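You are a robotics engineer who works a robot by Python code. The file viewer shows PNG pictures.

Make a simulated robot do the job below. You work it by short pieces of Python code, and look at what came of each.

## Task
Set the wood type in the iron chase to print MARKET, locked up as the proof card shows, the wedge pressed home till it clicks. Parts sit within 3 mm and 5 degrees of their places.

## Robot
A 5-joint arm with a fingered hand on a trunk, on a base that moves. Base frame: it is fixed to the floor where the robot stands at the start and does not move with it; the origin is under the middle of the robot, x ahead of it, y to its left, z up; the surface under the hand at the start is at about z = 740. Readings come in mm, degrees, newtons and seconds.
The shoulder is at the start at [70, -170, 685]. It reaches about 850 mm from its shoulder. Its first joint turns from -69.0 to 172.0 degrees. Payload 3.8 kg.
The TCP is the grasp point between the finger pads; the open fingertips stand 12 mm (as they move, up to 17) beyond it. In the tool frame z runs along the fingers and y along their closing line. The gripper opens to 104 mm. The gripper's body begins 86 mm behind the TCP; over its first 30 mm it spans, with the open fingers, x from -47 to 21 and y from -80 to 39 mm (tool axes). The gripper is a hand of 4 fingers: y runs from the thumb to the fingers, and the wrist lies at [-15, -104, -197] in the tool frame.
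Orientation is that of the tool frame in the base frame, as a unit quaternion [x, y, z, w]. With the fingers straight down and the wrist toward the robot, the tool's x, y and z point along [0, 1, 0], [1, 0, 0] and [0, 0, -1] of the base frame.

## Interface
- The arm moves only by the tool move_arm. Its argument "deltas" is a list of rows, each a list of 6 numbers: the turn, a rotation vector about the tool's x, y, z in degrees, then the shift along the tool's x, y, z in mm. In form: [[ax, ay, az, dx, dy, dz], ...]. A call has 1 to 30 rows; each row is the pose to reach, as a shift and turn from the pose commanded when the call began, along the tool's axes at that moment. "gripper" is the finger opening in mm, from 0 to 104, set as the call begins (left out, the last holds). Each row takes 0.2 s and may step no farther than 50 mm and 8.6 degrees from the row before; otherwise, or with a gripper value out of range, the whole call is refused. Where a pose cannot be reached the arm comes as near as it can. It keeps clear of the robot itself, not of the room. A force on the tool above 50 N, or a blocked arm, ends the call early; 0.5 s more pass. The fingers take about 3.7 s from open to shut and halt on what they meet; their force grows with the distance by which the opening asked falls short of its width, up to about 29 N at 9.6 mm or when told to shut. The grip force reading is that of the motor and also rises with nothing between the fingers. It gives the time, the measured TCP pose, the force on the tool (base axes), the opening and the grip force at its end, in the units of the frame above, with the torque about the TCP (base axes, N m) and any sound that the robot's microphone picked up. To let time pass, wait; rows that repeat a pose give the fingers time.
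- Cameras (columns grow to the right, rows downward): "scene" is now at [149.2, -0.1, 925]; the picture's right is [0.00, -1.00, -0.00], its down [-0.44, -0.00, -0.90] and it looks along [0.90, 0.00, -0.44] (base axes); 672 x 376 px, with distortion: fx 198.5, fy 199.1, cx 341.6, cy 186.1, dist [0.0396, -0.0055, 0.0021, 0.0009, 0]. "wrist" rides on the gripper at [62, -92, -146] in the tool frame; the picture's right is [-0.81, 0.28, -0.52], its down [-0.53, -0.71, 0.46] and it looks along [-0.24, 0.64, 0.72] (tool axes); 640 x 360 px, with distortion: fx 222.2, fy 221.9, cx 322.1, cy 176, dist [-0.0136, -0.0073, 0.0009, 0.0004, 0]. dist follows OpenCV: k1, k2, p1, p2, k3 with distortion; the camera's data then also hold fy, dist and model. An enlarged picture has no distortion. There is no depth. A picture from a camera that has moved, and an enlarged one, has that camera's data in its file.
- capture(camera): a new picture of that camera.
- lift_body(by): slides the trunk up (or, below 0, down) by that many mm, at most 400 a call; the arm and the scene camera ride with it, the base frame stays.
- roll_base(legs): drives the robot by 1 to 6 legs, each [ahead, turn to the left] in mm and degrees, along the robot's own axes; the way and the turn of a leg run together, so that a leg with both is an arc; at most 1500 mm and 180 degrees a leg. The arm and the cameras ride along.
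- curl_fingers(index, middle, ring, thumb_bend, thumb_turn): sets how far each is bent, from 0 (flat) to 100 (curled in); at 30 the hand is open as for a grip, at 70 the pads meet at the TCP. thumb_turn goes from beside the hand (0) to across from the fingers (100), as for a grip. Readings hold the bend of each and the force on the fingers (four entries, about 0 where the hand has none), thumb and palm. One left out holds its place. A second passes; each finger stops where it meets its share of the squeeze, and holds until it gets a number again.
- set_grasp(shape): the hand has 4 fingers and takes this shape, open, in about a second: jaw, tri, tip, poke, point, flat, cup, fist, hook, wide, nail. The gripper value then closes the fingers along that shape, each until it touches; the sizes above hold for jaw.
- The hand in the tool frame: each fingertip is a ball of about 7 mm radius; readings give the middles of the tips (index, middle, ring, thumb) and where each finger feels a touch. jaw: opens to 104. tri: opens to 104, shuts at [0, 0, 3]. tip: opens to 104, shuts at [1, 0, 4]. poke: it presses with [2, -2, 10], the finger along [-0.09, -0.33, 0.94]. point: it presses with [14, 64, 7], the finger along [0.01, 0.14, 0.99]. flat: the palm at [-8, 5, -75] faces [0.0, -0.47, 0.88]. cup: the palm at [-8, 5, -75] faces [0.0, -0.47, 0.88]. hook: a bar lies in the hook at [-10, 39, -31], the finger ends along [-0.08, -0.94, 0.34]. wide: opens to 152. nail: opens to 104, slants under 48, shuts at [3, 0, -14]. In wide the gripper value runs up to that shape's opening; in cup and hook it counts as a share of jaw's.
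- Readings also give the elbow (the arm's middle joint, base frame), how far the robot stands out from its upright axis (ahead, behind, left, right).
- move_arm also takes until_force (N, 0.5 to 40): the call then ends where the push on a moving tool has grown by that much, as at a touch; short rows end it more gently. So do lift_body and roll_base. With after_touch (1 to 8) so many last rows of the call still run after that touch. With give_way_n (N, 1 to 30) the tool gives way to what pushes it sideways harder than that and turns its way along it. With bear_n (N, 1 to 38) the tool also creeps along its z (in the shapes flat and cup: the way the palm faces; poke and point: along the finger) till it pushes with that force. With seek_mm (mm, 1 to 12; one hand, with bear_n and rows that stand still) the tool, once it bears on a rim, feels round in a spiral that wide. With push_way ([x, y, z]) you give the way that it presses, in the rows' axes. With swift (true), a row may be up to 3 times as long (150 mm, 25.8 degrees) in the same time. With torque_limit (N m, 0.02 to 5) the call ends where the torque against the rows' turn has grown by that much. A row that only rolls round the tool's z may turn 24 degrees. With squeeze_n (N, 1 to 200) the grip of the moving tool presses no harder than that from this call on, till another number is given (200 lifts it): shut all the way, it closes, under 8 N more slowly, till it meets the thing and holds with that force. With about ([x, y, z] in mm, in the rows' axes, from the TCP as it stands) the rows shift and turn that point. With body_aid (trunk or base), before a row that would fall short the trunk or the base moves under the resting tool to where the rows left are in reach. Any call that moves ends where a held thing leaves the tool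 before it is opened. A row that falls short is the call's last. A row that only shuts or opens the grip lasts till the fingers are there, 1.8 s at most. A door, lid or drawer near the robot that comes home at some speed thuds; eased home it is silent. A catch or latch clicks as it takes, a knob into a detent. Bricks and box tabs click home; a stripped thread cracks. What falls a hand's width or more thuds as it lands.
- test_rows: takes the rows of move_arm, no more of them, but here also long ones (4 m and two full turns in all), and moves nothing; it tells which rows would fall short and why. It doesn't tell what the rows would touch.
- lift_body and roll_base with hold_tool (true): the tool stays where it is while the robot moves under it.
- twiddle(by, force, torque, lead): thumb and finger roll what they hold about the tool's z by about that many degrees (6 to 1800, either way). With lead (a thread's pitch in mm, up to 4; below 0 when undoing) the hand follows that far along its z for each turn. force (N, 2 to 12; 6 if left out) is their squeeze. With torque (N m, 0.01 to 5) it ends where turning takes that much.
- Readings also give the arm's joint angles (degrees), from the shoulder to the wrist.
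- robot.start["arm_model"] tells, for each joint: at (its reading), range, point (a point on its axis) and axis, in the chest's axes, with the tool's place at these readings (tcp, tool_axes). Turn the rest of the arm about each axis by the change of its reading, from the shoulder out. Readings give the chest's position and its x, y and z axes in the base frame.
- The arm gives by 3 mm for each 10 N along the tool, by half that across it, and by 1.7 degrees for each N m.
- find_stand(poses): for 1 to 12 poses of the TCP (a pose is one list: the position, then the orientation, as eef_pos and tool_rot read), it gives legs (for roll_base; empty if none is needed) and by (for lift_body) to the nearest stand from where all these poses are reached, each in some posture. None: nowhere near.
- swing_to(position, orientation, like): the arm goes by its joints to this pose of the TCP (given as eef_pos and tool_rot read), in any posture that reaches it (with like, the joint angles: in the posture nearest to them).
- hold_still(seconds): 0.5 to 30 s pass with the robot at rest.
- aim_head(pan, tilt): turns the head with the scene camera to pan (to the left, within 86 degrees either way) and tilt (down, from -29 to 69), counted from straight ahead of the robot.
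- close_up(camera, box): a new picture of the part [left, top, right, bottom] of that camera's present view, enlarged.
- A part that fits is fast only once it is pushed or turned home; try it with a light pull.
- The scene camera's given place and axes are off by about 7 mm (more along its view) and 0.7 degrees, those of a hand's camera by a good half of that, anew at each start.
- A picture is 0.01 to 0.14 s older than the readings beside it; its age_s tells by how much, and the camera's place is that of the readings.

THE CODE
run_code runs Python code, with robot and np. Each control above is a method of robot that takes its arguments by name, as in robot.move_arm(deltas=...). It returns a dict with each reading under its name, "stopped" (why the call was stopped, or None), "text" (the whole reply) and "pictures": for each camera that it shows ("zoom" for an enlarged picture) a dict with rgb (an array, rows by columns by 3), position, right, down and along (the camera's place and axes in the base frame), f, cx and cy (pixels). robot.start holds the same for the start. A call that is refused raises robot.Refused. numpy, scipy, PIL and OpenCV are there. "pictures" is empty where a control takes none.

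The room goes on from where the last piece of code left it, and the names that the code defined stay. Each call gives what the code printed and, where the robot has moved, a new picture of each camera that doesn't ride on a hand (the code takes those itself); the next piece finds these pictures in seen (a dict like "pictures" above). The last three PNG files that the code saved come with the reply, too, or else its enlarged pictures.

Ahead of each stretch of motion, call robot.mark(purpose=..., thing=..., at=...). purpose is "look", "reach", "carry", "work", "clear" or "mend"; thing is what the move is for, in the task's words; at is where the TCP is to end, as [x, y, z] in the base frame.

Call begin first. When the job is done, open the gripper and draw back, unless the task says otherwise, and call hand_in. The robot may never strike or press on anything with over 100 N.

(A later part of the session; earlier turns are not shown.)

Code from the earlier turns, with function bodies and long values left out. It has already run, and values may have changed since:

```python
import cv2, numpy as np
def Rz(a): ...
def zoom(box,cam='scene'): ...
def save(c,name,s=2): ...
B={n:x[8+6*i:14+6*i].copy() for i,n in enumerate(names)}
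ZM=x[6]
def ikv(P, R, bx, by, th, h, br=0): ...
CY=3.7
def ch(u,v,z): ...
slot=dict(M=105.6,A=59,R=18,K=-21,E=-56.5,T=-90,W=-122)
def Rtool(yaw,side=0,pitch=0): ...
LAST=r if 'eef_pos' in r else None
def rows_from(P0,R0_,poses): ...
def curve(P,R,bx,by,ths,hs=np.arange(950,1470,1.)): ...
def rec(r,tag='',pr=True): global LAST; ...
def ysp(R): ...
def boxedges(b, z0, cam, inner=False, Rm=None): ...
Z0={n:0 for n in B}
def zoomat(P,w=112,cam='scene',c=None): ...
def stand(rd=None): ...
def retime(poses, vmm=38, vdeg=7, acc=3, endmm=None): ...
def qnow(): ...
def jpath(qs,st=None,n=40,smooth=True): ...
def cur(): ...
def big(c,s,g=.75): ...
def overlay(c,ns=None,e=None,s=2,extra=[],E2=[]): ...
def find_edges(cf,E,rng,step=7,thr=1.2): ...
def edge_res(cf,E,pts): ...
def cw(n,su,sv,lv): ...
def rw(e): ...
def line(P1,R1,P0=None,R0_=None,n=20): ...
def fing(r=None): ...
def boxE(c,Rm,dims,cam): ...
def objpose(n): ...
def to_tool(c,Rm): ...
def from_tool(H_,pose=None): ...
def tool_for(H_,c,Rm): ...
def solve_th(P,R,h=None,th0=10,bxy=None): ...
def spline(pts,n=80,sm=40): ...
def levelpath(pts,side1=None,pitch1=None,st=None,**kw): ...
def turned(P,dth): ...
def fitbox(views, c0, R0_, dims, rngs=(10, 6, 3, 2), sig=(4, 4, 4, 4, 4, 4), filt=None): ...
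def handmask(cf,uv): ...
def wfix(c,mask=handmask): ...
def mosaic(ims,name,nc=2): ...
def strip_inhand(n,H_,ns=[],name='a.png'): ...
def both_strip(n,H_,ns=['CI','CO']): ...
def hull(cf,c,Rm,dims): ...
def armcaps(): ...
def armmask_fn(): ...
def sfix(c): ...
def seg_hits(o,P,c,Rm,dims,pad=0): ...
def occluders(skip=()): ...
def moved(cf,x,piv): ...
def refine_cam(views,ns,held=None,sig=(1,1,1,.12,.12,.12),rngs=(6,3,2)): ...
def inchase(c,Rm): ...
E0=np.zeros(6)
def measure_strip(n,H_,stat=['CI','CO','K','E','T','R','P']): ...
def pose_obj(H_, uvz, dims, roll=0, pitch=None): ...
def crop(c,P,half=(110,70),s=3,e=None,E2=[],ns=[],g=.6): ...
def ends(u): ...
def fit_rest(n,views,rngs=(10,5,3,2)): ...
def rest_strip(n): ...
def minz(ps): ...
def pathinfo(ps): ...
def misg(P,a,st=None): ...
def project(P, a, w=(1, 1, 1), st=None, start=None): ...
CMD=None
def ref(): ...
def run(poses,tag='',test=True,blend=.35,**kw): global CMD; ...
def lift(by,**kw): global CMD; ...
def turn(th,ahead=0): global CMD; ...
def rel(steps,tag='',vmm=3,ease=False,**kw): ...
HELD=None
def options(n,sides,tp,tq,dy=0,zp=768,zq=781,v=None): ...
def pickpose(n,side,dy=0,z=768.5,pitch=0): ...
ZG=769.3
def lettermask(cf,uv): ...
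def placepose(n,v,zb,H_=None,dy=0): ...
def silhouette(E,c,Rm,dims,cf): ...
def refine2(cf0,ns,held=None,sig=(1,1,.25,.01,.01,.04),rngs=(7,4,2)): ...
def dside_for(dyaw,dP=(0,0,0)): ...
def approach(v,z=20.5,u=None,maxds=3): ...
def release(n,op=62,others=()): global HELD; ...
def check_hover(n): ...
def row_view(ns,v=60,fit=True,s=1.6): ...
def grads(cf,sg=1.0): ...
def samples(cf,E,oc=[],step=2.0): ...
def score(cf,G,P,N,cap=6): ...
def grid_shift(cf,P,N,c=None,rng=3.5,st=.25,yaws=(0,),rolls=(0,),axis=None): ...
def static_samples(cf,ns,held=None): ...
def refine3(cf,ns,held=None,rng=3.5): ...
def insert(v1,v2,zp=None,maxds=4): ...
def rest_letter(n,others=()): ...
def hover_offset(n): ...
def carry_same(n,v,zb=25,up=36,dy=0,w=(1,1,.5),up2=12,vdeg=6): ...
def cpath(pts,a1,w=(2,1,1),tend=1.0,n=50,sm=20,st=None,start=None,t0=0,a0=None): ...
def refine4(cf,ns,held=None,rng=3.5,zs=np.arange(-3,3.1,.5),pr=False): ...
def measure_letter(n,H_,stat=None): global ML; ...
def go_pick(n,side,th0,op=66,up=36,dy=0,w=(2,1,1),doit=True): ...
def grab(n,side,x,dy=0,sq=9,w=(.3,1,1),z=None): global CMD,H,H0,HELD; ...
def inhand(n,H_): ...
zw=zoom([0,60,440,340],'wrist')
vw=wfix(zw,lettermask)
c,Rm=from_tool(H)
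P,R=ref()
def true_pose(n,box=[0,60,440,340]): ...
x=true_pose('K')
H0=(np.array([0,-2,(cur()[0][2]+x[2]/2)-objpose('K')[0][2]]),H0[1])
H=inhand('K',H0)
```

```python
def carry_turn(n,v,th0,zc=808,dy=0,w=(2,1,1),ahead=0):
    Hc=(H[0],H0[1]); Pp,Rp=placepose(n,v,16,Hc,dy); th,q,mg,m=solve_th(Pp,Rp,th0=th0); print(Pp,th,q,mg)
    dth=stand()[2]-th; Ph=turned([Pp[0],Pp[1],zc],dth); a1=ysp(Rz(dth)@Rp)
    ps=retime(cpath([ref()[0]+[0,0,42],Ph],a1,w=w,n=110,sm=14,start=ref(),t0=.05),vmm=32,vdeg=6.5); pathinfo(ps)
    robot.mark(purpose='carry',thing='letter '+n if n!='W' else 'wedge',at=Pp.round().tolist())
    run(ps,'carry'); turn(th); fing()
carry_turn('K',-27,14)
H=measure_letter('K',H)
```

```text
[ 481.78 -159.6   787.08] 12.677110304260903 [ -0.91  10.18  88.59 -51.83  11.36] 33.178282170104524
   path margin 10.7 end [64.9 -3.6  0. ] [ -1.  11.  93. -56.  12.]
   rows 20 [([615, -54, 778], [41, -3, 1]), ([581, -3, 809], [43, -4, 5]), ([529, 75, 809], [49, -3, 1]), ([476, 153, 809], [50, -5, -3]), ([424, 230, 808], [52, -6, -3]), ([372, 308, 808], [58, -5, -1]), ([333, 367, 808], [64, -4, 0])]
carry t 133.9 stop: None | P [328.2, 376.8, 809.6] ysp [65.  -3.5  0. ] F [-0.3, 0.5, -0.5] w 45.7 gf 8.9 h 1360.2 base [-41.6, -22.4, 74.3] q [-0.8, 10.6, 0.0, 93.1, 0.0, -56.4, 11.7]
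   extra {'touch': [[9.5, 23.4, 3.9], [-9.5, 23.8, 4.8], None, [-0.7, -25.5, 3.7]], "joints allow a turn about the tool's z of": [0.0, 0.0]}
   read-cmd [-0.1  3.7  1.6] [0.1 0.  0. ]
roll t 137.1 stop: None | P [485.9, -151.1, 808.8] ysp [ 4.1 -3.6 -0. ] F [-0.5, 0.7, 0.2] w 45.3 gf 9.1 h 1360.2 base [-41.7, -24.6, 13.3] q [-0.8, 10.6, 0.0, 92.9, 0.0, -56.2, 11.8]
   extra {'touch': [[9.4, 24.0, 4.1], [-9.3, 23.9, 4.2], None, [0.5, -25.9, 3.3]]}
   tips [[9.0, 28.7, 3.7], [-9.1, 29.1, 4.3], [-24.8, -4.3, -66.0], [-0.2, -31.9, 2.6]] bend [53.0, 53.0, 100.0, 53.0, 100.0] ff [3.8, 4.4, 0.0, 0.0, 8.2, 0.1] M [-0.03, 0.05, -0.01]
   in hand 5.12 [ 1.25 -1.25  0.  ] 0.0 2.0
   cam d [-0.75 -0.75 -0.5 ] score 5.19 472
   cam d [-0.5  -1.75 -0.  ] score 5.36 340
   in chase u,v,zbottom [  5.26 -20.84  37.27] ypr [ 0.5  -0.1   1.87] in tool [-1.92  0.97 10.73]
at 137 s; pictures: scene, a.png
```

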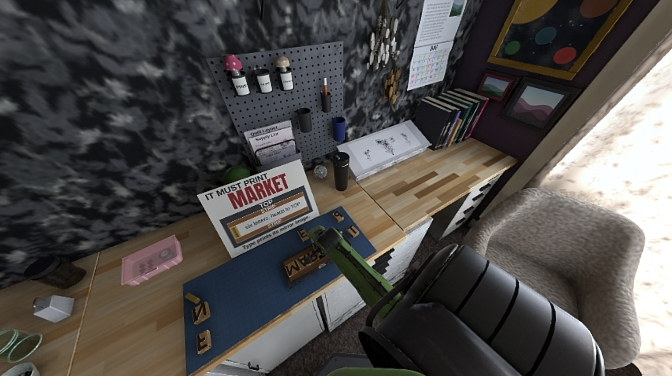

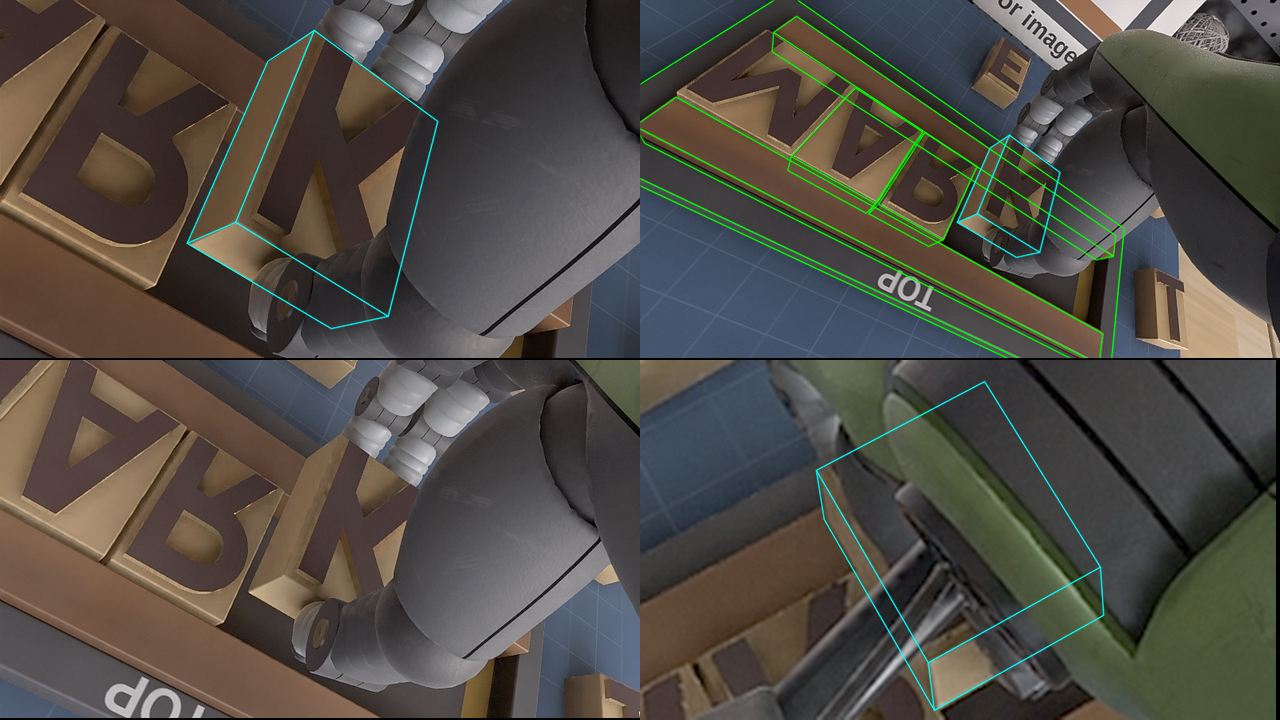

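```python
approach(-27,23.5)
H=measure_letter('K',H)
```

```text
move [ -5.06  -6.16 -13.77] 0.05583580782708708
lower t 139.1 stop: None | P [480.1, -159.0, 795.0] ysp [ 3.8 -3.7 -0.1] F [-0.1, -1.1, -0.3] w 44.6 gf 8.6 h 1360.2 base [-41.7, -24.6, 13.4] q [-2.0, 11.2, 0.0, 91.3, 0.0, -53.5, 12.8]
   extra {'touch': [[9.0, 24.9, 4.5], [-9.1, 24.3, 5.4], None, [0.1, -26.1, 2.6]], "joints allow a turn about the tool's z of": [0.0, 0.0]}
   read-cmd [-1.5 -1.1 -0.3] [ 0.2 -0.1 -0.1]
   in hand 4.93 [-0.25  1.    0.  ] 0.0 0.0
   cam d [-1.  -1.5 -1. ] score 4.98 439
   cam d [-0.5  -0.75 -0.  ] score 5.41 356
   in chase u,v,zbottom [ -1.52 -28.08  23.06] ypr [ 0.18 -0.19 -0.22] in tool [-0.9   0.79 10.58]
at 139 s; pictures: scene, a.png
```

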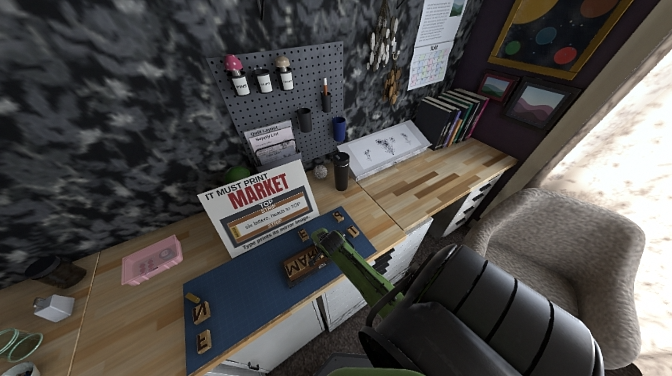

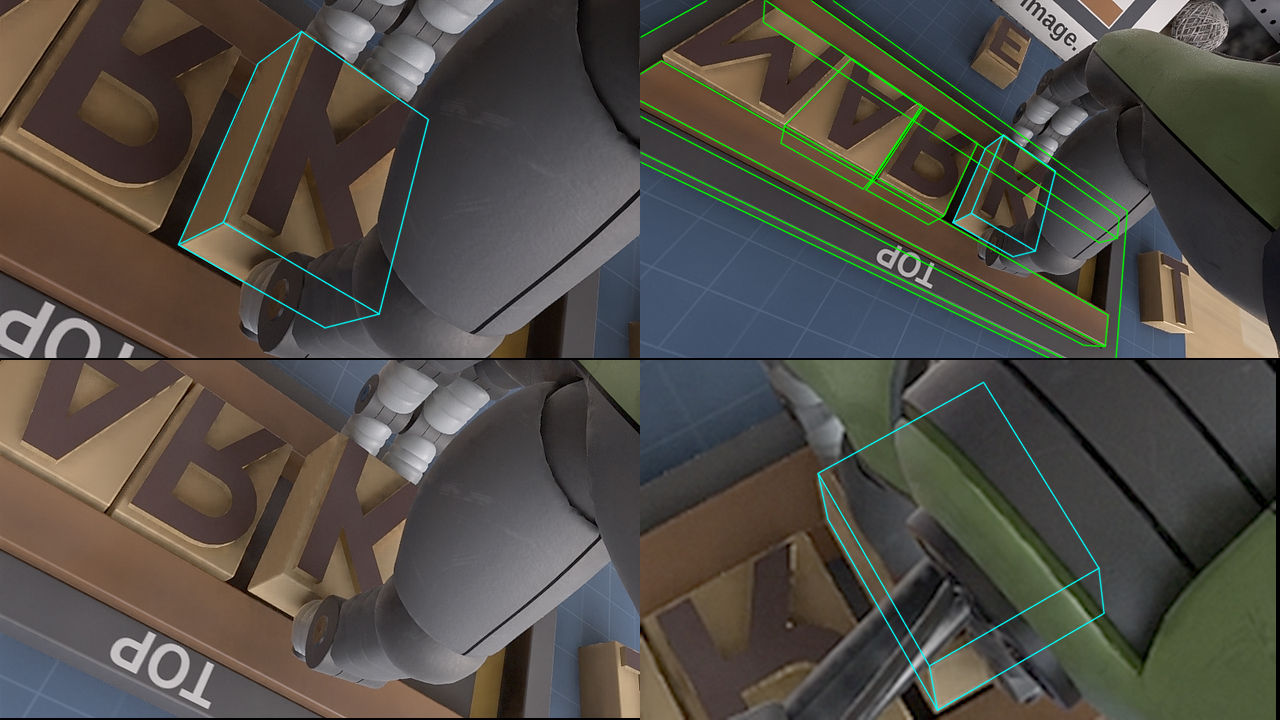

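```python
insert(-27,-21.6,zp=785.3)
B['R'][:3]=[*ch(0,17.1,0)[:2],CY]
H=measure_letter('K',H)
```

```text
[[1.72, 1.08, -3.43, 0.27], [1.72, 1.08, -9.79, 0.39], [1.72, 6.48, -9.79, 0.93]]
in t 141.1 stop: None | P [482.3, -152.9, 787.5] ysp [ 3.5 -2.6 -0.4] F [-0.2, -2.0, -0.5] w 44.3 gf 8.3 h 1360.4 base [-41.7, -24.6, 13.4] q [-1.3, 10.2, 0.0, 88.6, 0.0, -51.2, 12.7]
   extra {'touch': [[9.2, 23.6, 3.3], [-8.3, 23.9, 4.2], None, [-0.9, -25.7, 2.9]], "joints allow a turn about the tool's z of": [0.0, 0.0]}
   read-cmd [-0.1 -1.2  2.1] [-0.   0.  -0.3]
   tips [[9.0, 28.7, 3.7], [-9.1, 29.1, 4.3], [-24.8, -4.3, -66.0], [-1.3, -32.4, 3.5]] bend [53.0, 54.0, 100.0, 52.0, 100.0] ff [3.7, 4.6, 0.0, 0.1, 8.7, 0.1] M [-0.01, 0.01, -0.01]
   in hand 5.04 [-2.25 -0.5   0.  ] 0.0 -4.0
   cam d [ 0.25 -0.5   0.5 ] score 5.01 412
   cam d [-0.25 -0.75 -0.  ] score 5.38 337
   in chase u,v,zbottom [  0.15 -21.39  16.97] ypr [-0.14 -0.48 -3.17] in tool [-1.27 -1.49 10.65]
at 141 s; pictures: scene, a.png
```

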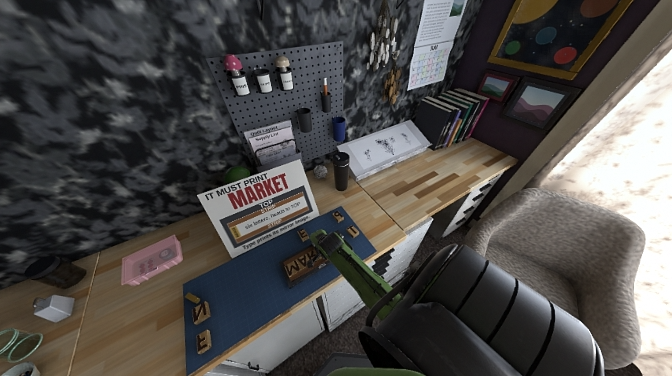

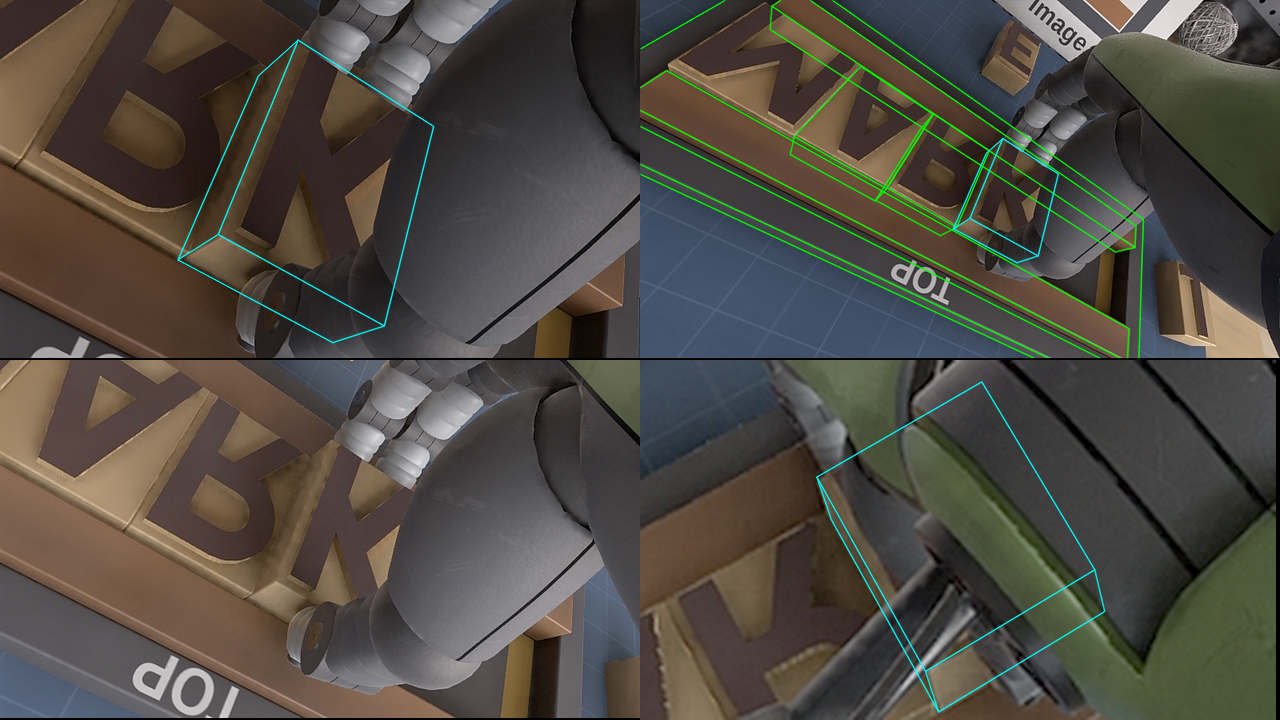

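```python
r=rel([(0,-0.6,-2.6)],'in',vmm=1.3); fing()
assert r['ft_force'][2]<3
release('K')
```

```text
in t 142.0 stop: None | P [481.6, -151.2, 782.8] ysp [ 3.5 -2.6 -0.4] F [1.4, -2.5, 0.4] w 44.3 gf 9.0 h 1360.4 base [-41.7, -24.6, 13.4] q [-1.4, 10.3, 0.0, 88.2, 0.0, -50.6, 12.8]
   extra {'touch': [[8.3, 24.3, 4.4], [-9.4, 24.6, 4.1], None, [-0.6, -26.8, 3.1]], "joints allow a turn about the tool's z of": [0.0, 0.0]}
   read-cmd [-0.8  1.1  0. ] [-0.   0.  -0.3]
   tips [[9.0, 28.7, 3.7], [-9.8, 29.0, 2.9], [-24.8, -4.3, -66.0], [0.0, -31.4, 3.2]] bend [54.0, 54.0, 100.0, 52.0, 100.0] ff [4.4, 4.8, 0.0, 0.0, 8.8, 0.1] M [0.0, 0.0, 0.01]
open t 143.4 stop: None | P [481.6, -151.8, 783.6] ysp [ 3.5 -2.7 -0.3] F [0.4, 0.6, -0.1] w 61.9 gf 0.0 h 1359.1 base [-41.7, -24.6, 13.4] q [-1.4, 10.2, 0.0, 88.2, 0.0, -50.6, 12.8]
   extra {'mean force': [0.34, -0.49, 0.36], "joints allow a turn about the tool's z of": [0.0, 0.0]}
   tips [[8.7, 36.3, 4.6], [-9.0, 37.9, 4.3], [-25.5, -7.0, -56.3], [-0.8, -40.7, 3.3]] bend [47.0, 47.0, 96.0, 46.0, 99.0] ff [0.1, 0.0, 0.0, 0.1, 0.1, 0.0] M [0.0, 0.03, -0.02]
   cam d [-1.75 -2.5  -0.  ] score 4.59 175
at 143 s; pictures: scene, a.png
```

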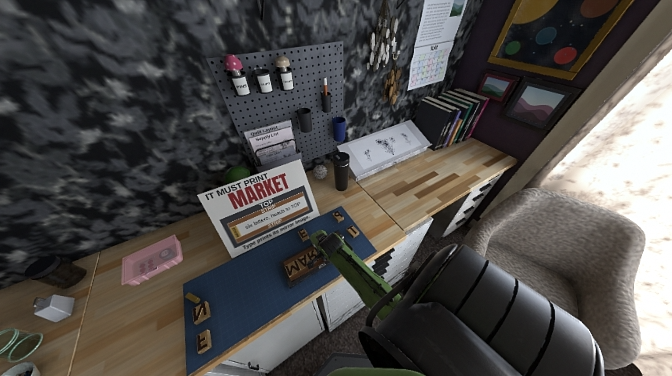

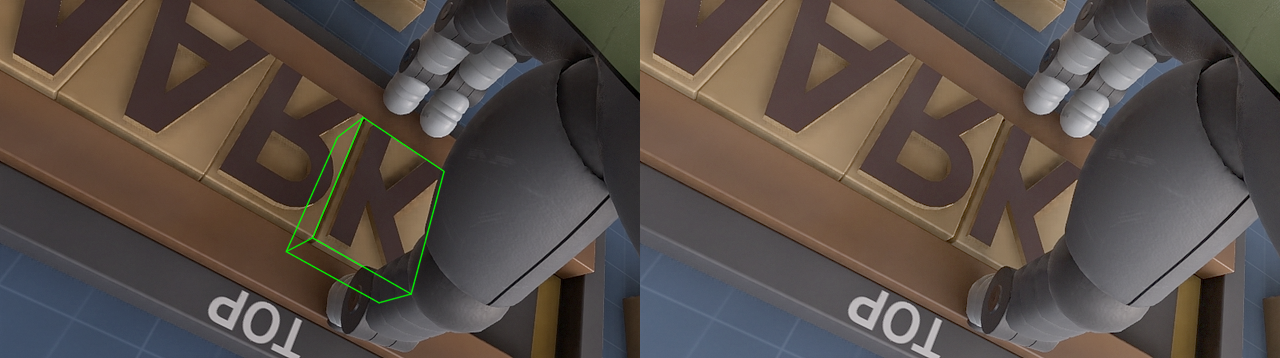

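```python
B['K'][:3]=[*ch(0.2,-22.8,0)[:2],CY]
CMD=((ref()[0]+cur()[0])/2,ref()[1])
Pg,Rg=pickpose('E',-3.4); Ph=Pg+[0,0,28]
robot.mark(purpose='reach',thing='letter E',at=Pg.round().tolist())
ps=retime(cpath([ref()[0]+[0,0,24],Ph+[0,0,10],Ph],ysp(Rg),w=(1,1,.5),n=70,sm=16,start=ref()),vmm=28); pathinfo(ps)
run(ps,'hover',gripper=68); fing()
def hover_x(box=[0,60,440,340],s=1.3):
    vw=wfix(zoom(box,'wrist'),lettermask)
    x,piv=refine4(vw,[k for k in B if k not in('CI','W')],rng=6,zs=np.arange(-4,4.1,1)); vw=moved(vw,x,piv)
    return x,overlay(vw,ns=[k for k in B if k!='CI'],e=E0,s=s)
x,i0=hover_x()
vs=row_view('MARK',v=30); mosaic([i0,crop(vs,ch(0,25,765),(140,90),2.6,E0,ns=['M','A','R','K'])],'a.png')
```

```text
path margin 30.4 end [ 6.3 -3.5 -0. ] [ 22.   7.  61. -46.   6.]
   rows 8 [([482, -152, 792], [4, -3, 0]), ([543, -135, 807], [5, -3, 0]), ([601, -119, 803], [6, -4, 0])]
hover t 145.5 stop: None | P [603.0, -117.6, 795.3] ysp [ 6.1 -3.4  0.2] F [0.2, 1.0, 0.3] w 68.0 gf 0.1 h 1359.2 base [-41.7, -24.6, 13.4] q [22.1, 7.4, 0.0, 60.2, 0.0, -46.2, 5.8]
   extra {"joints allow a turn about the tool's z of": [0.0, 0.0]}
   read-cmd [-0.4  1.2 -1.2] [-0.2  0.1  0.2]
   tips [[8.5, 41.5, 3.6], [-8.9, 41.3, 3.8], [-25.5, -7.0, -56.3], [-0.2, -42.0, 3.1]] bend [44.0, 44.0, 95.0, 44.0, 99.0] ff [0.1, 0.1, 0.1, 0.0, 0.0, 0.0] M [0.02, -0.04, 0.03]
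   cam d [-0.25 -0.75 -1.  ] score 5.67 398
   cam d [-0.24 -1.23  0.04 -0.   -0.    0.01] n 140
at 145 s; pictures: scene, a.png
```

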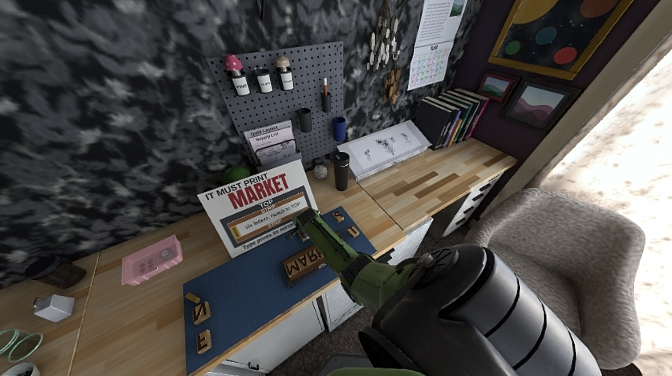

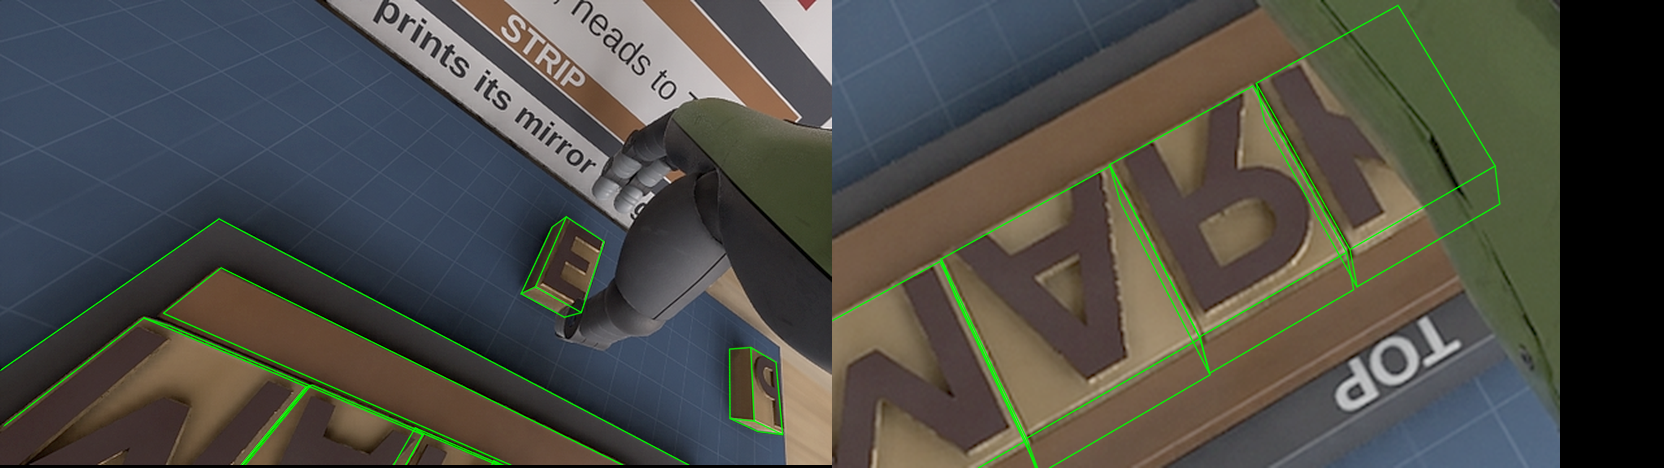

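```python
def grab(n,side,x,dy=0,sq=9,w=(.3,1,1),z=None,pitch=0):
    global HELD,H,H0,CMD
    P,R=cur(); k=np.array([.65,.65,.35]); CMD=(ref()[0]*(1-k)+(P+x[:3])*k,ref()[1])
    Pg,Rg=pickpose(n,side,dy,z or ZG,pitch); a=ysp(Rg); a0=ysp(ref()[1]); a[0]=a0[0]+(a[0]-a0[0]+180)%360-180
    run(retime(cpath([Pg+[0,0,16],Pg],a,w=w,tend=.6,start=ref()),vmm=13),'down',blend=0)
    assert abs(cur()[0][2]-Pg[2])<2.0,'height off'
    rec(robot.move_arm(deltas=[[0]*6],gripper=0,squeeze_n=sq),'grip'); fing()
    HELD=n; c,Rm=objpose(n); P,R=cur(); Pe=CMD[0].copy(); Pe[2]=(Pe[2]+P[2])/2
    H=(R.T@(c-Pe),R.T@Rm); H0=H; print('   H',H[0]); CMD=((P+CMD[0])/2,CMD[1])
grab('E',-3.4,x,z=769.0); H=inhand('E',H)
assert min(LAST['finger forces'][:2])>2
carry_same('E',-63,up=32,w=(.3,1,.3))
H=measure_letter('E',H)
```

```text
path margin 30.1 end [ 6.4 -3.2  0. ] [ 24.   7.  52. -40.   5.]
down t 146.7 stop: None | P [604.3, -118.0, 770.5] ysp [ 6.4 -3.3  0.3] F [0.8, 0.6, 0.4] w 68.0 gf 0.0 h 1359.1 base [-41.7, -24.6, 13.4] q [24.0, 7.1, 0.0, 52.2, 0.0, -40.0, 5.5]
   extra {"joints allow a turn about the tool's z of": [0.0, 0.0]}
   read-cmd [0.9 0.8 1.5] [ 0.  -0.1  0.3]
grip t 148.4 stop: None | P [604.1, -118.4, 770.3] ysp [ 6.3 -3.2  0.2] F [0.7, -0.8, -0.2] w 44.4 gf 8.5 h 1359.1 base [-41.7, -24.6, 13.4] q [24.0, 7.2, 0.0, 52.2, 0.0, -39.9, 5.5]
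   extra {'mean force': [-0.05, 0.17, 0.21], 'touch': [[9.2, 24.1, 4.6], [-7.6, 23.9, 4.0], None, [0.1, -26.6, 2.6]], "joints allow a turn about the tool's z of": [0.0, 0.0]}
   tips [[8.9, 28.8, 4.0], [-8.0, 29.2, 4.4], [-25.5, -6.8, -60.0], [-0.3, -32.0, 2.6]] bend [53.0, 53.0, 98.0, 52.0, 100.0] ff [4.7, 4.6, 0.0, 0.0, 9.1, 0.0] M [0.01, -0.03, 0.02]
   H [ 0.44 -1.16 11.45]
   in hand 5.22 [0.  1.5 0. ] 0.0 [ 1.93 -1.   11.36]
   path margin 30.1 end [ 3.4 -7.5  0.1] [ -2.  15.  91. -54.  13.]
   rows 10 [([604, -119, 778], [6, -3, 0]), ([568, -143, 804], [5, -5, 0]), ([508, -182, 807], [4, -7, 0]), ([485, -198, 797], [3, -7, 0])]
carry t 150.8 stop: None | P [486.7, -198.4, 796.3] ysp [ 3.6 -7.6  0.2] F [0.2, 0.6, 1.2] w 43.7 gf 9.1 h 1359.1 base [-41.7, -24.6, 13.4] q [-2.0, 15.2, 0.0, 90.3, 0.0, -53.5, 12.9]
   extra {'touch': [[8.7, 24.2, 4.4], [-8.8, 23.7, 4.2], None, [0.3, -25.5, 3.3]], "joints allow a turn about the tool's z of": [0.0, 0.0]}
   read-cmd [ 1.6 -0.4 -0.6] [ 0.2 -0.1  0.2]
   tips [[8.9, 28.8, 4.0], [-8.4, 27.7, 3.7], [-26.0, -4.7, -66.3], [-0.3, -32.0, 2.6]] bend [53.0, 54.0, 100.0, 52.0, 100.0] ff [4.7, 4.6, 0.0, 0.0, 9.3, 0.0] M [-0.01, -0.02, 0.0]
   in hand 4.81 [-0.75  0.    0.  ] 0.0 -1.0
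   cam d [-2.75  0.5   2.  ] score 5.25 333
   cam d [-0.5  -0.75 -0.  ] score 5.32 288
   in chase u,v,zbottom [ -1.7  -63.7   26.26] ypr [-0.07  0.06 -5.39] in tool [ 1.97 -1.75 11.44]
at 151 s; pictures: scene, b.png, a.png
```

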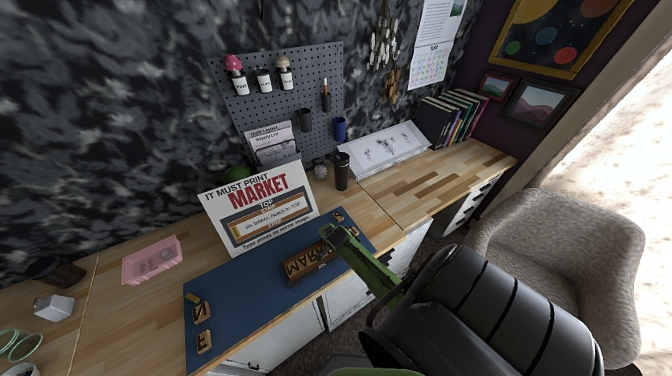

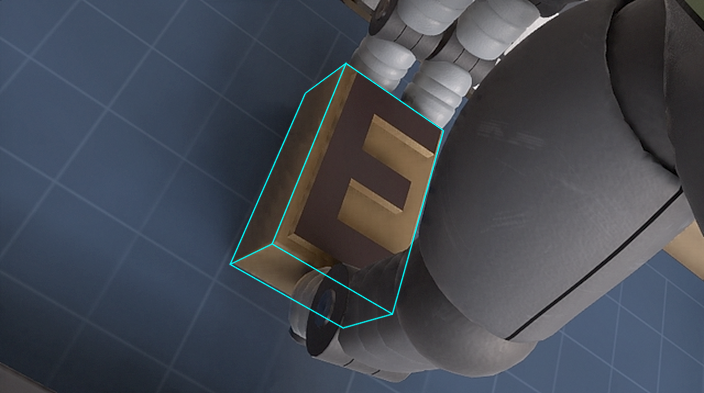

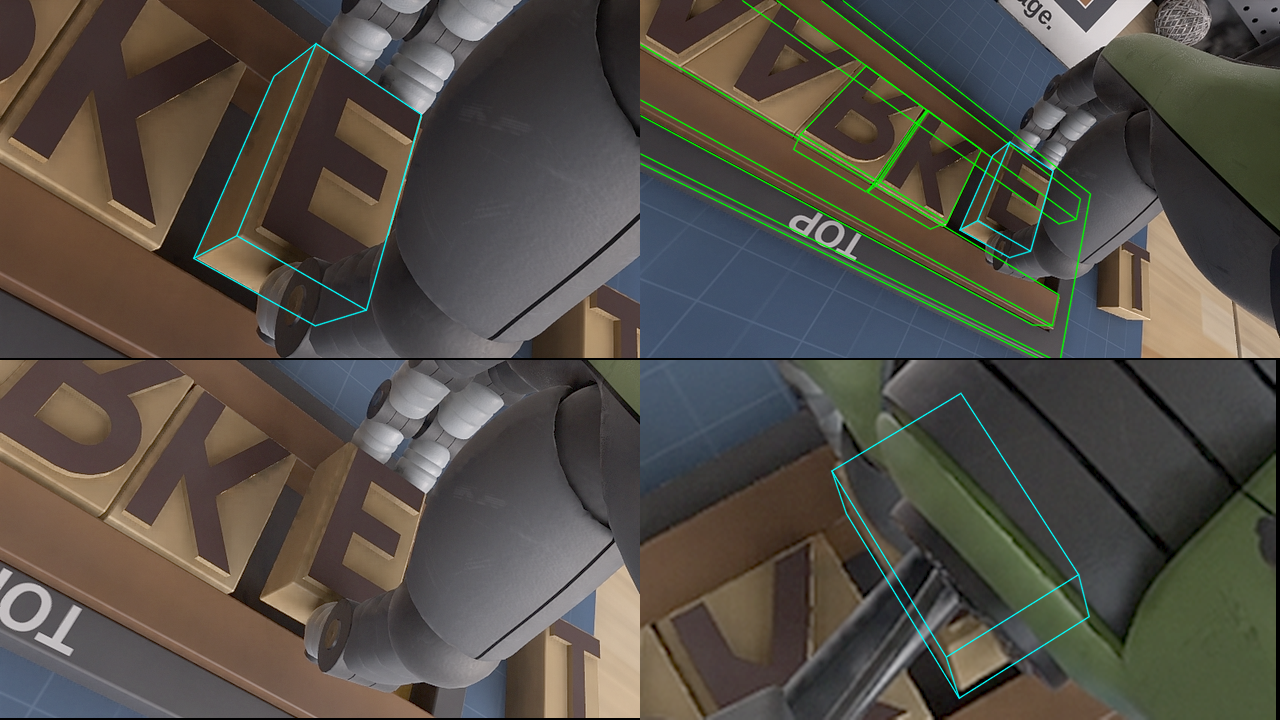

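```python
def static_samples(cf,ns,held=None):
    Ps=[];Ns=[]
    for n in ns:
        b=B[n].copy(); b[3:5]-=.3
        E=boxedges(b,ZM+Z0[n],cf); oc=occluders([n])+([(*held,3)] if held else [])
        if len(n)==1: oc.append((objpose(n)[0]+[0,0,B[n][5]/2+1.65],Rz(B[n][2]),[B[n][3]-4,B[n][4]-3,3.3],0.3))
        P,N=samples(cf,E,oc,2.5)
        if len(P): Ps.append(P); Ns.append(N)
    E=[e_ for e_ in boxedges(B['CI']-[0,0,0,.6,.4,0],ZM,cf,True) if e_[2][0]==-1 and e_[3][0]==-1]
    P,N=samples(cf,E,occluders(['CI'])+([(*held,3)] if held else []),2.5)
    if len(P): Ps.append(P); Ns.append(N)
    return np.concatenate(Ps),np.concatenate(Ns)
n='E'; c,Rm=from_tool(H); d=B[n][3:6]; stat=[k for k in B if k not in(n,'CI','W')]
zw=zoomat([c+[-10,20,-12]],w=400,cam='wrist'); vw=wfix(zw,lettermask); x,piv=refine4(vw,stat,(c,Rm,d+[0,0,7]),zs=np.arange(-3,3.1,1),pr=True); vw=moved(vw,x,piv)
l,a=inchase(c+x[:3],Rm); ML=(l-[0,0,10.05],a); print(ML)
save(overlay(vw,ns=['A','R','K','SA','SB','CO','T'],e=E0,s=2.2,E2=boxE(c+x[:3],Rm,d,vw)),'a.png',1)
```

```text
3.0 [-1.5   1.25] 4.45
      2.0 [-1.25  1.  ] 4.72
      1.0 [-1.  -0.5] 4.89
      -0.0 [-0.5  -1.25] 5.08
      -1.0 [-0.25 -1.25] 5.08
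      -2.0 [-0.25 -1.25] 4.99
      -3.0 [ 0.75 -1.25] 4.89
   cam d [-0.5  -1.25 -0.  ] score 5.08 702
(array([  0.43, -65.59,  24.26]), array([-0.07,  0.06, -5.39]))
at 151 s; pictures: a.png
```

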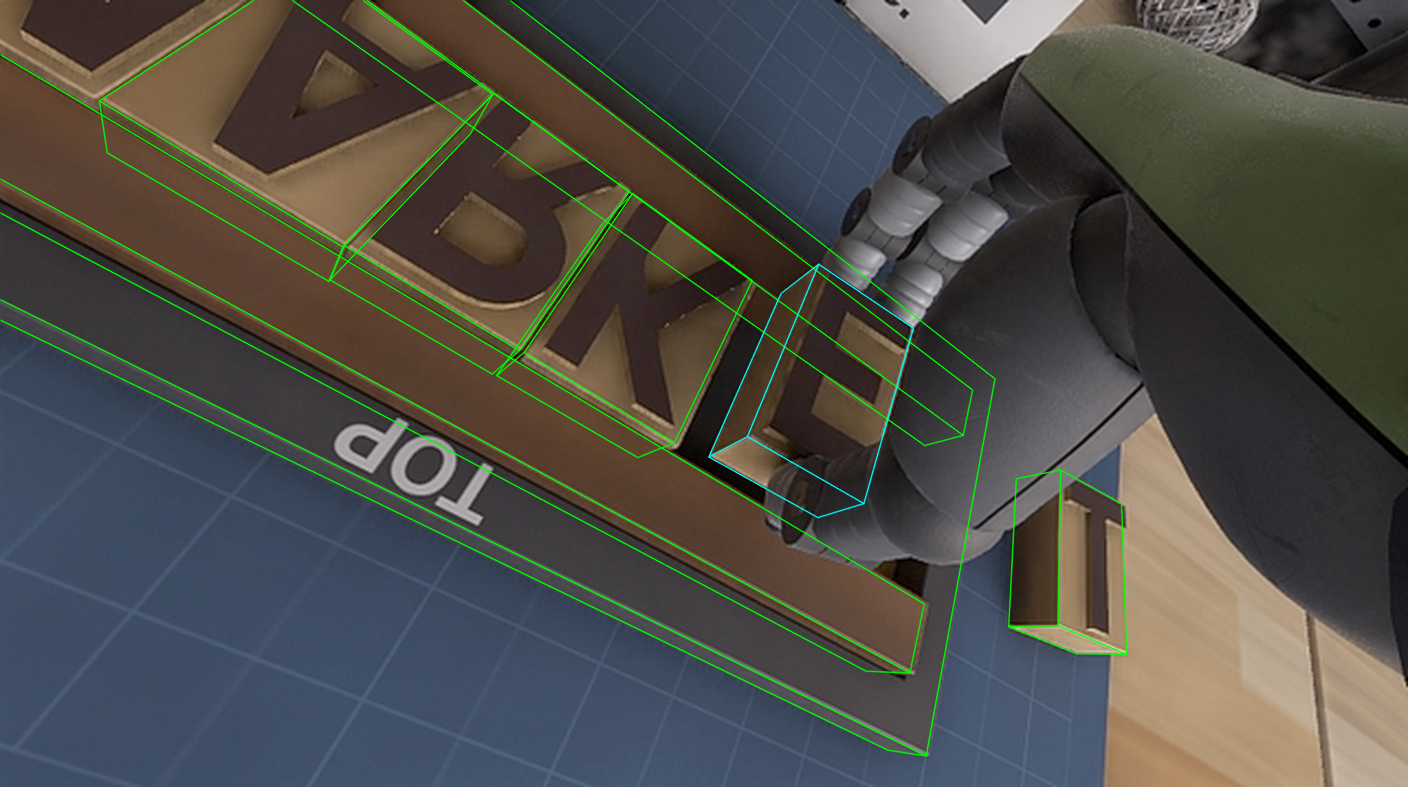

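```python
ML[0][0]=0.7
insert(-63,-57.6,zp=785.2)
B['K'][:3]=[*ch(0.0,-21.9,0)[:2],CY]
H=measure_letter('E',H)
```

```text
[[-0.5, 2.59, -3.95, 0.33], [-0.5, 2.59, -11.29, 0.52], [-0.5, 7.99, -11.29, 1.05]]
in t 152.9 stop: None | P [485.2, -190.5, 784.4] ysp [ 3.6 -6.5 -0.1] F [0.3, -2.1, 0.0] w 43.7 gf 9.2 h 1359.2 base [-41.7, -24.6, 13.4] q [-2.0, 14.1, 0.0, 88.1, 0.0, -50.8, 12.8]
   extra {'touch': [[8.1, 23.8, 4.0], [-9.0, 24.3, 4.3], None, [0.1, -25.8, 2.8]], "joints allow a turn about the tool's z of": [0.0, 0.0]}
   read-cmd [ 0.6 -0.3 -1. ] [ 0.1 -0.  -0.3]
   tips [[8.9, 28.8, 4.0], [-8.4, 27.7, 3.7], [-26.0, -4.7, -66.3], [-0.3, -32.0, 2.6]] bend [53.0, 54.0, 100.0, 52.0, 100.0] ff [4.7, 4.8, 0.1, 0.0, 9.4, 0.0] M [-0.01, -0.01, -0.04]
   in hand 5.13 [ 0.5 -0.5  0. ] 0.5 -4.0
   cam d [ 0.75 -2.5  -1.  ] score 5.03 642
   cam d [-0.5  -0.75 -0.  ] score 5.47 479
   in chase u,v,zbottom [  1.15 -59.24  11.36] ypr [ 0.52 -0.29 -7.26] in tool [ 1.45 -1.28 11.51]
at 153 s; pictures: scene, a.png
```

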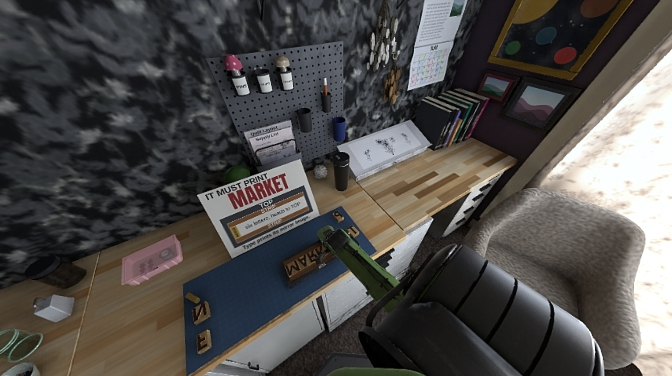

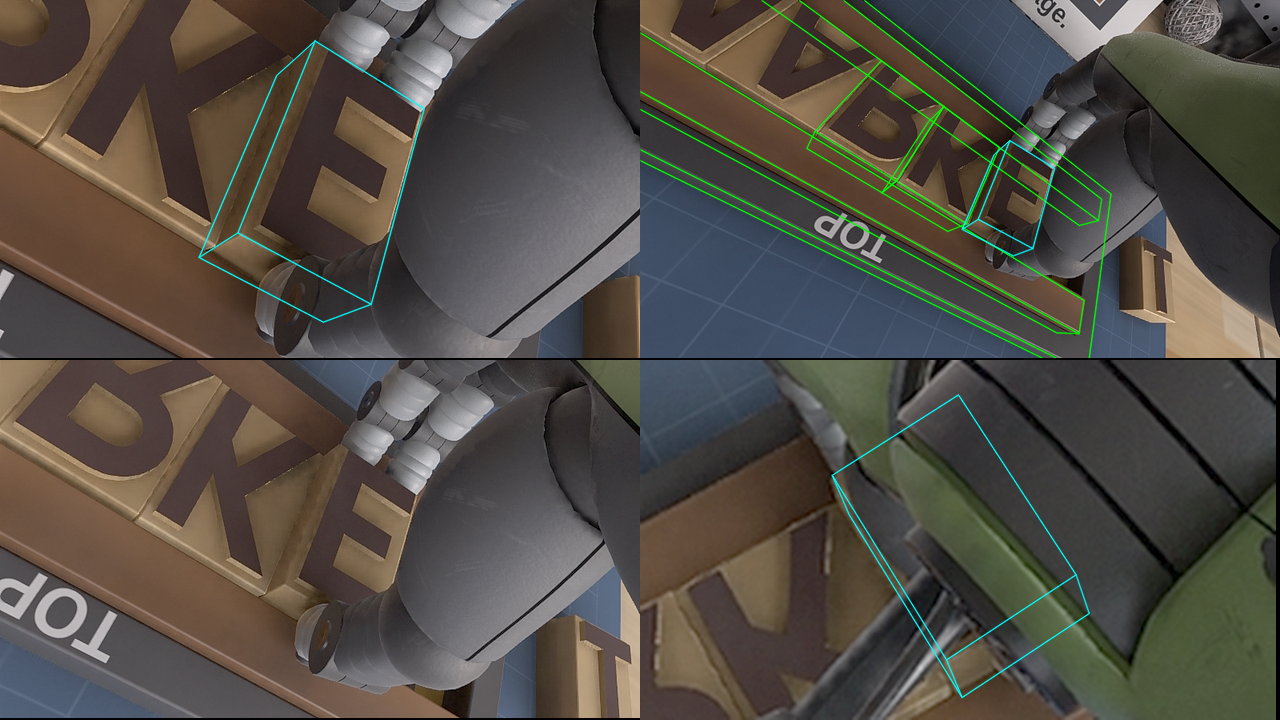

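```python
release('E')
st=stand(); slot['T']=-92; 
def arc(st,s,th1):
    a0,a1=np.radians(st[2]),np.radians(th1)
    if abs(a1-a0)<1e-4: return st[0]+s*np.cos(a0),st[1]+s*np.sin(a0)
    return st[0]+s*(np.sin(a1)-np.sin(a0))/(a1-a0),st[1]-s*(np.cos(a1)-np.cos(a0))/(a1-a0)
for s_ in (0,45):
    bx,by=arc(st,s_,10); print('ahead',s_,round(bx),round(by))
    for side in (-6,-3,0,3):
        print(' ',side,'pick',curve([*B['T'][:2],769],Rtool(B['T'][2],side),bx,by,np.arange(-4,17,2)))
        print(' ',side,'place',curve(ch(0,-94,786),Rtool(CY,side),bx,by,np.arange(-20,13,4)))
```

```text
open t 154.2 stop: None | P [483.1, -189.2, 785.2] ysp [ 3.6 -6.5 -0.1] F [0.3, 0.4, -0.5] w 63.4 gf 0.1 h 1359.1 base [-41.7, -24.6, 13.4] q [-2.0, 14.1, 0.0, 88.1, 0.0, -50.8, 12.8]
   extra {'mean force': [0.33, -0.46, -0.18], "joints allow a turn about the tool's z of": [0.0, 0.0]}
   tips [[8.7, 38.0, 4.0], [-9.4, 38.5, 4.3], [-24.9, -7.0, -56.2], [-0.5, -38.1, 3.0]] bend [46.0, 46.0, 96.0, 45.0, 100.0] ff [0.0, 0.0, 0.1, 0.1, 0.0, 0.0] M [-0.02, 0.0, -0.04]
   cam d [-1.25 -1.   -0.  ] score 4.72 320
ahead 0 -42 -23
  -6 pick []
  -6 place [(-8.0, 1460, [21, -2, 38, -22, -14])]
  -3 pick [(8.0, 1210, [54, 19, 23, -115, 157])]
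  -3 place [(-20.0, 1386, [19, -12, 56, -40, -24]), (-16.0, 1334, [15, -10, 74, -53, -21]), (-12.0, 1240, [14, -8, 94, -72, -17])]
  0 pick [(10.0, 1226, [51, 20, 25, -114, 159])]
  0 place [(-20.0, 1266, [17, -15, 84, -66, -24]), (-16.0, 1182, [19, -12, 99, -83, -19])]
  3 pick [(12.0, 1239, [48, 21, 28, -113, 161]), (14.0, 1260, [51, 23, 17, -105, 161])]
  3 place [(-20.0, 1145, [23, -17, 99, -89, -21])]
ahead 45 2 -14
  -6 pick [(2.0, 1254, [50, 15, 25, -112, 155])]
  -6 place [(-20.0, 1444, [15, -10, 49, -28, -26]), (-16.0, 1407, [10, -8, 66, -39, -23]), (-12.0, 1341, [5, -6, 86, -54, -19]), (-8.0, 1105, [17, -2, 122, -102, -14])]
  -3 pick [(4.0, 1265, [46, 16, 29, -112, 157])]
  -3 place [(-20.0, 1308, [9, -13, 87, -61, -27]), (-16.0, 1239, [9, -11, 101, -75, -22]), (-12.0, 1080, [22, -7, 121, -106, -16])]
  0 pick [(6.0, 1274, [43, 17, 33, -112, 159]), (8.0, 1301, [47, 18, 17, -101, 159])]
  0 place [(-20.0, 1198, [13, -15, 104, -83, -25]), (-16.0, 1067, [25, -12, 118, -108, -18])]
  3 pick [(8.0, 1281, [40, 18, 36, -112, 162]), (10.0, 1311, [44, 19, 21, -101, 162])]
  3 place [(-20.0, 1051, [28, -16, 116, -110, -19])]
at 154 s; pictures: scene, a.png
```

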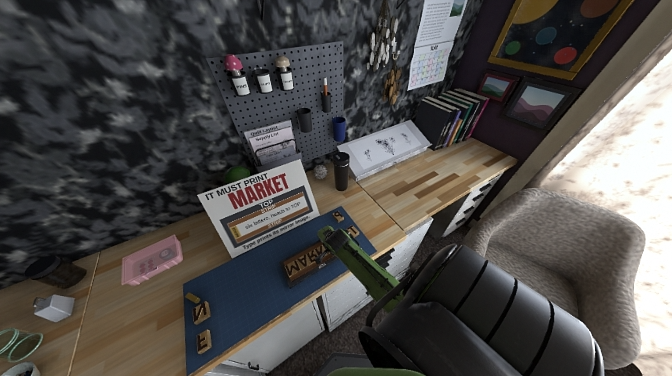

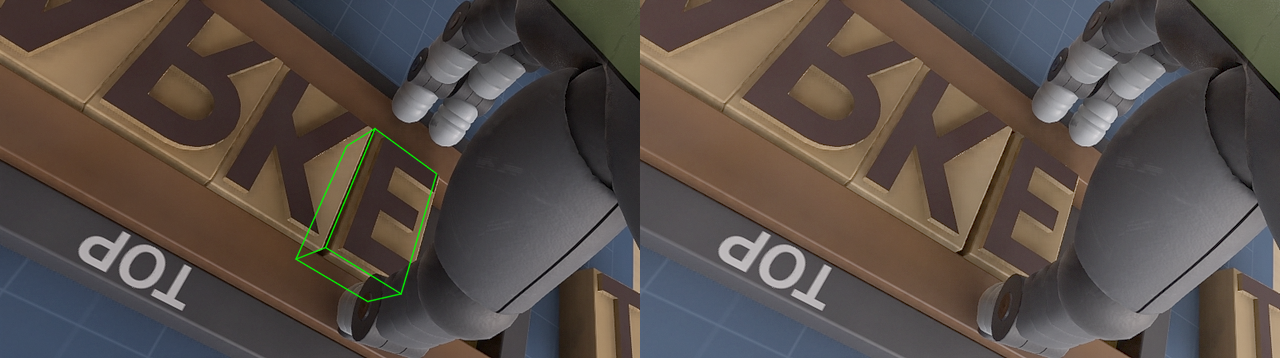

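```python
B['E'][:3]=[*ch(0.3,-59.5,0)[:2],CY]
CMD=((ref()[0]+cur()[0])/2,ref()[1])
bx,by=arc(st,58,4); print(bx,by)
for side in (-5,-4,-3):
    Pg,Rg=pickpose('T',side,z=769)
    print(side,'pick',curve(Pg,Rg,bx,by,np.arange(1,7,1)))
    print(side,'place',curve(ch(0,-94,786),Rtool(CY,side),bx,by,np.arange(-24,-10,2)))
Pg,Rg=pickpose('T',-4.5,z=769); sT=curve(Pg,Rg,bx,by,[3.3])[0]; print(sT)
qT=ikv(Pg,Rg,bx,by,3.3,sT[1])[0]; print(misg(Pg,[191,-4.5,0],(bx,by,3.3,sT[1])))
def lowest(ps):
    pts=np.array([[9,42,4],[-9,42,4],[0,-42,3],[0,-60,-12]]); return [int((p+pts@R.T)[:,2].min()-9) for p,R in ps]
qa=project(ref()[0]+[0,0,45],ysp(ref()[1]))[1]
ps=retime(jpath([qnow(),qa,qT]),vdeg=7.8); pathinfo(ps); print(lowest(ps))
print(robot.test_rows(deltas=rows_from(*ref(),ps))['text'])
```

```text
15.3498544717785 -13.985184593160483
-5 pick [(2.0, 1282, [47, 14, 25, -109, 156]), (3.0, 1293, [49, 15, 17, -104, 156])]
-5 place [(-24.0, 1409, [11, -14, 62, -38, -31]), (-22.0, 1394, [9, -13, 68, -42, -29]), (-20.0, 1376, [7, -12, 75, -47, -28]), (-18.0, 1355, [6, -11, 81, -51, -26]), (-16.0, 1328, [5, -9, 89, -57, -24]), (-14.0, 1291, [4, -8, 97, -65, -21]), (-12.0, 1238, [5, -6, 107, -75, -19])]
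-4 pick [(2.0, 1271, [44, 14, 33, -114, 156]), (3.0, 1290, [46, 15, 24, -107, 157]), (4.0, 1300, [49, 16, 16, -102, 157])]
-4 place [(-24.0, 1373, [9, -15, 72, -47, -31]), (-22.0, 1355, [7, -14, 78, -51, -30]), (-20.0, 1334, [6, -13, 84, -56, -28]), (-18.0, 1308, [6, -11, 91, -61, -26]), (-16.0, 1276, [5, -10, 98, -68, -23]), (-14.0, 1231, [6, -9, 107, -77, -21]), (-12.0, 1160, [11, -7, 117, -91, -18])]
-3 pick [(3.0, 1281, [44, 15, 31, -112, 157]), (4.0, 1298, [46, 15, 22, -105, 157]), (5.0, 1306, [48, 16, 16, -101, 157])]
-3 place [(-24.0, 1340, [8, -16, 80, -54, -31]), (-22.0, 1320, [7, -15, 86, -59, -29]), (-20.0, 1296, [6, -13, 92, -64, -27]), (-18.0, 1266, [6, -12, 99, -70, -25]), (-16.0, 1228, [7, -11, 106, -77, -23]), (-14.0, 1172, [10, -9, 114, -89, -20]), (-12.0, 1059, [23, -7, 125, -111, -16])]
(3.3, 1295, [49, 15, 18, -104, 156])
(0.07858341823414455, array([-0.35, -0.3 ,  1.64]), -0.19885539966600313, 1.4825782529874791)
   rows 26 [([484, -191, 796], [3, -7, 0]), ([494, -195, 810], [-11, -2, 5]), ([507, -202, 793], [-31, 3, 13]), ([518, -209, 783], [-53, 2, 19]), ([526, -217, 779], [-75, -1, 23]), ([530, -226, 781], [-97, -6, 22]), ([526, -234, 791], [-119, -9, 17]), ([514, -242, 810], [-141, -9, 8]), ([500, -246, 831], [-157, -5, 1])]
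[782, 804, 800, 793, 785, 777, 770, 764, 759, 755, 752, 750, 749, 749, 750, 752, 755, 759, 764, 771, 779, 789, 800, 809, 816, 819]
every row is in reach
fingertips at the last pose, as now bent (base frame): [[467.0, -269.0, 829.0], [460.0, -252.0, 830.0], [498.0, -225.0, 892.0], [535.0, -232.0, 831.0]]
at 154 s; pictures: scene
```

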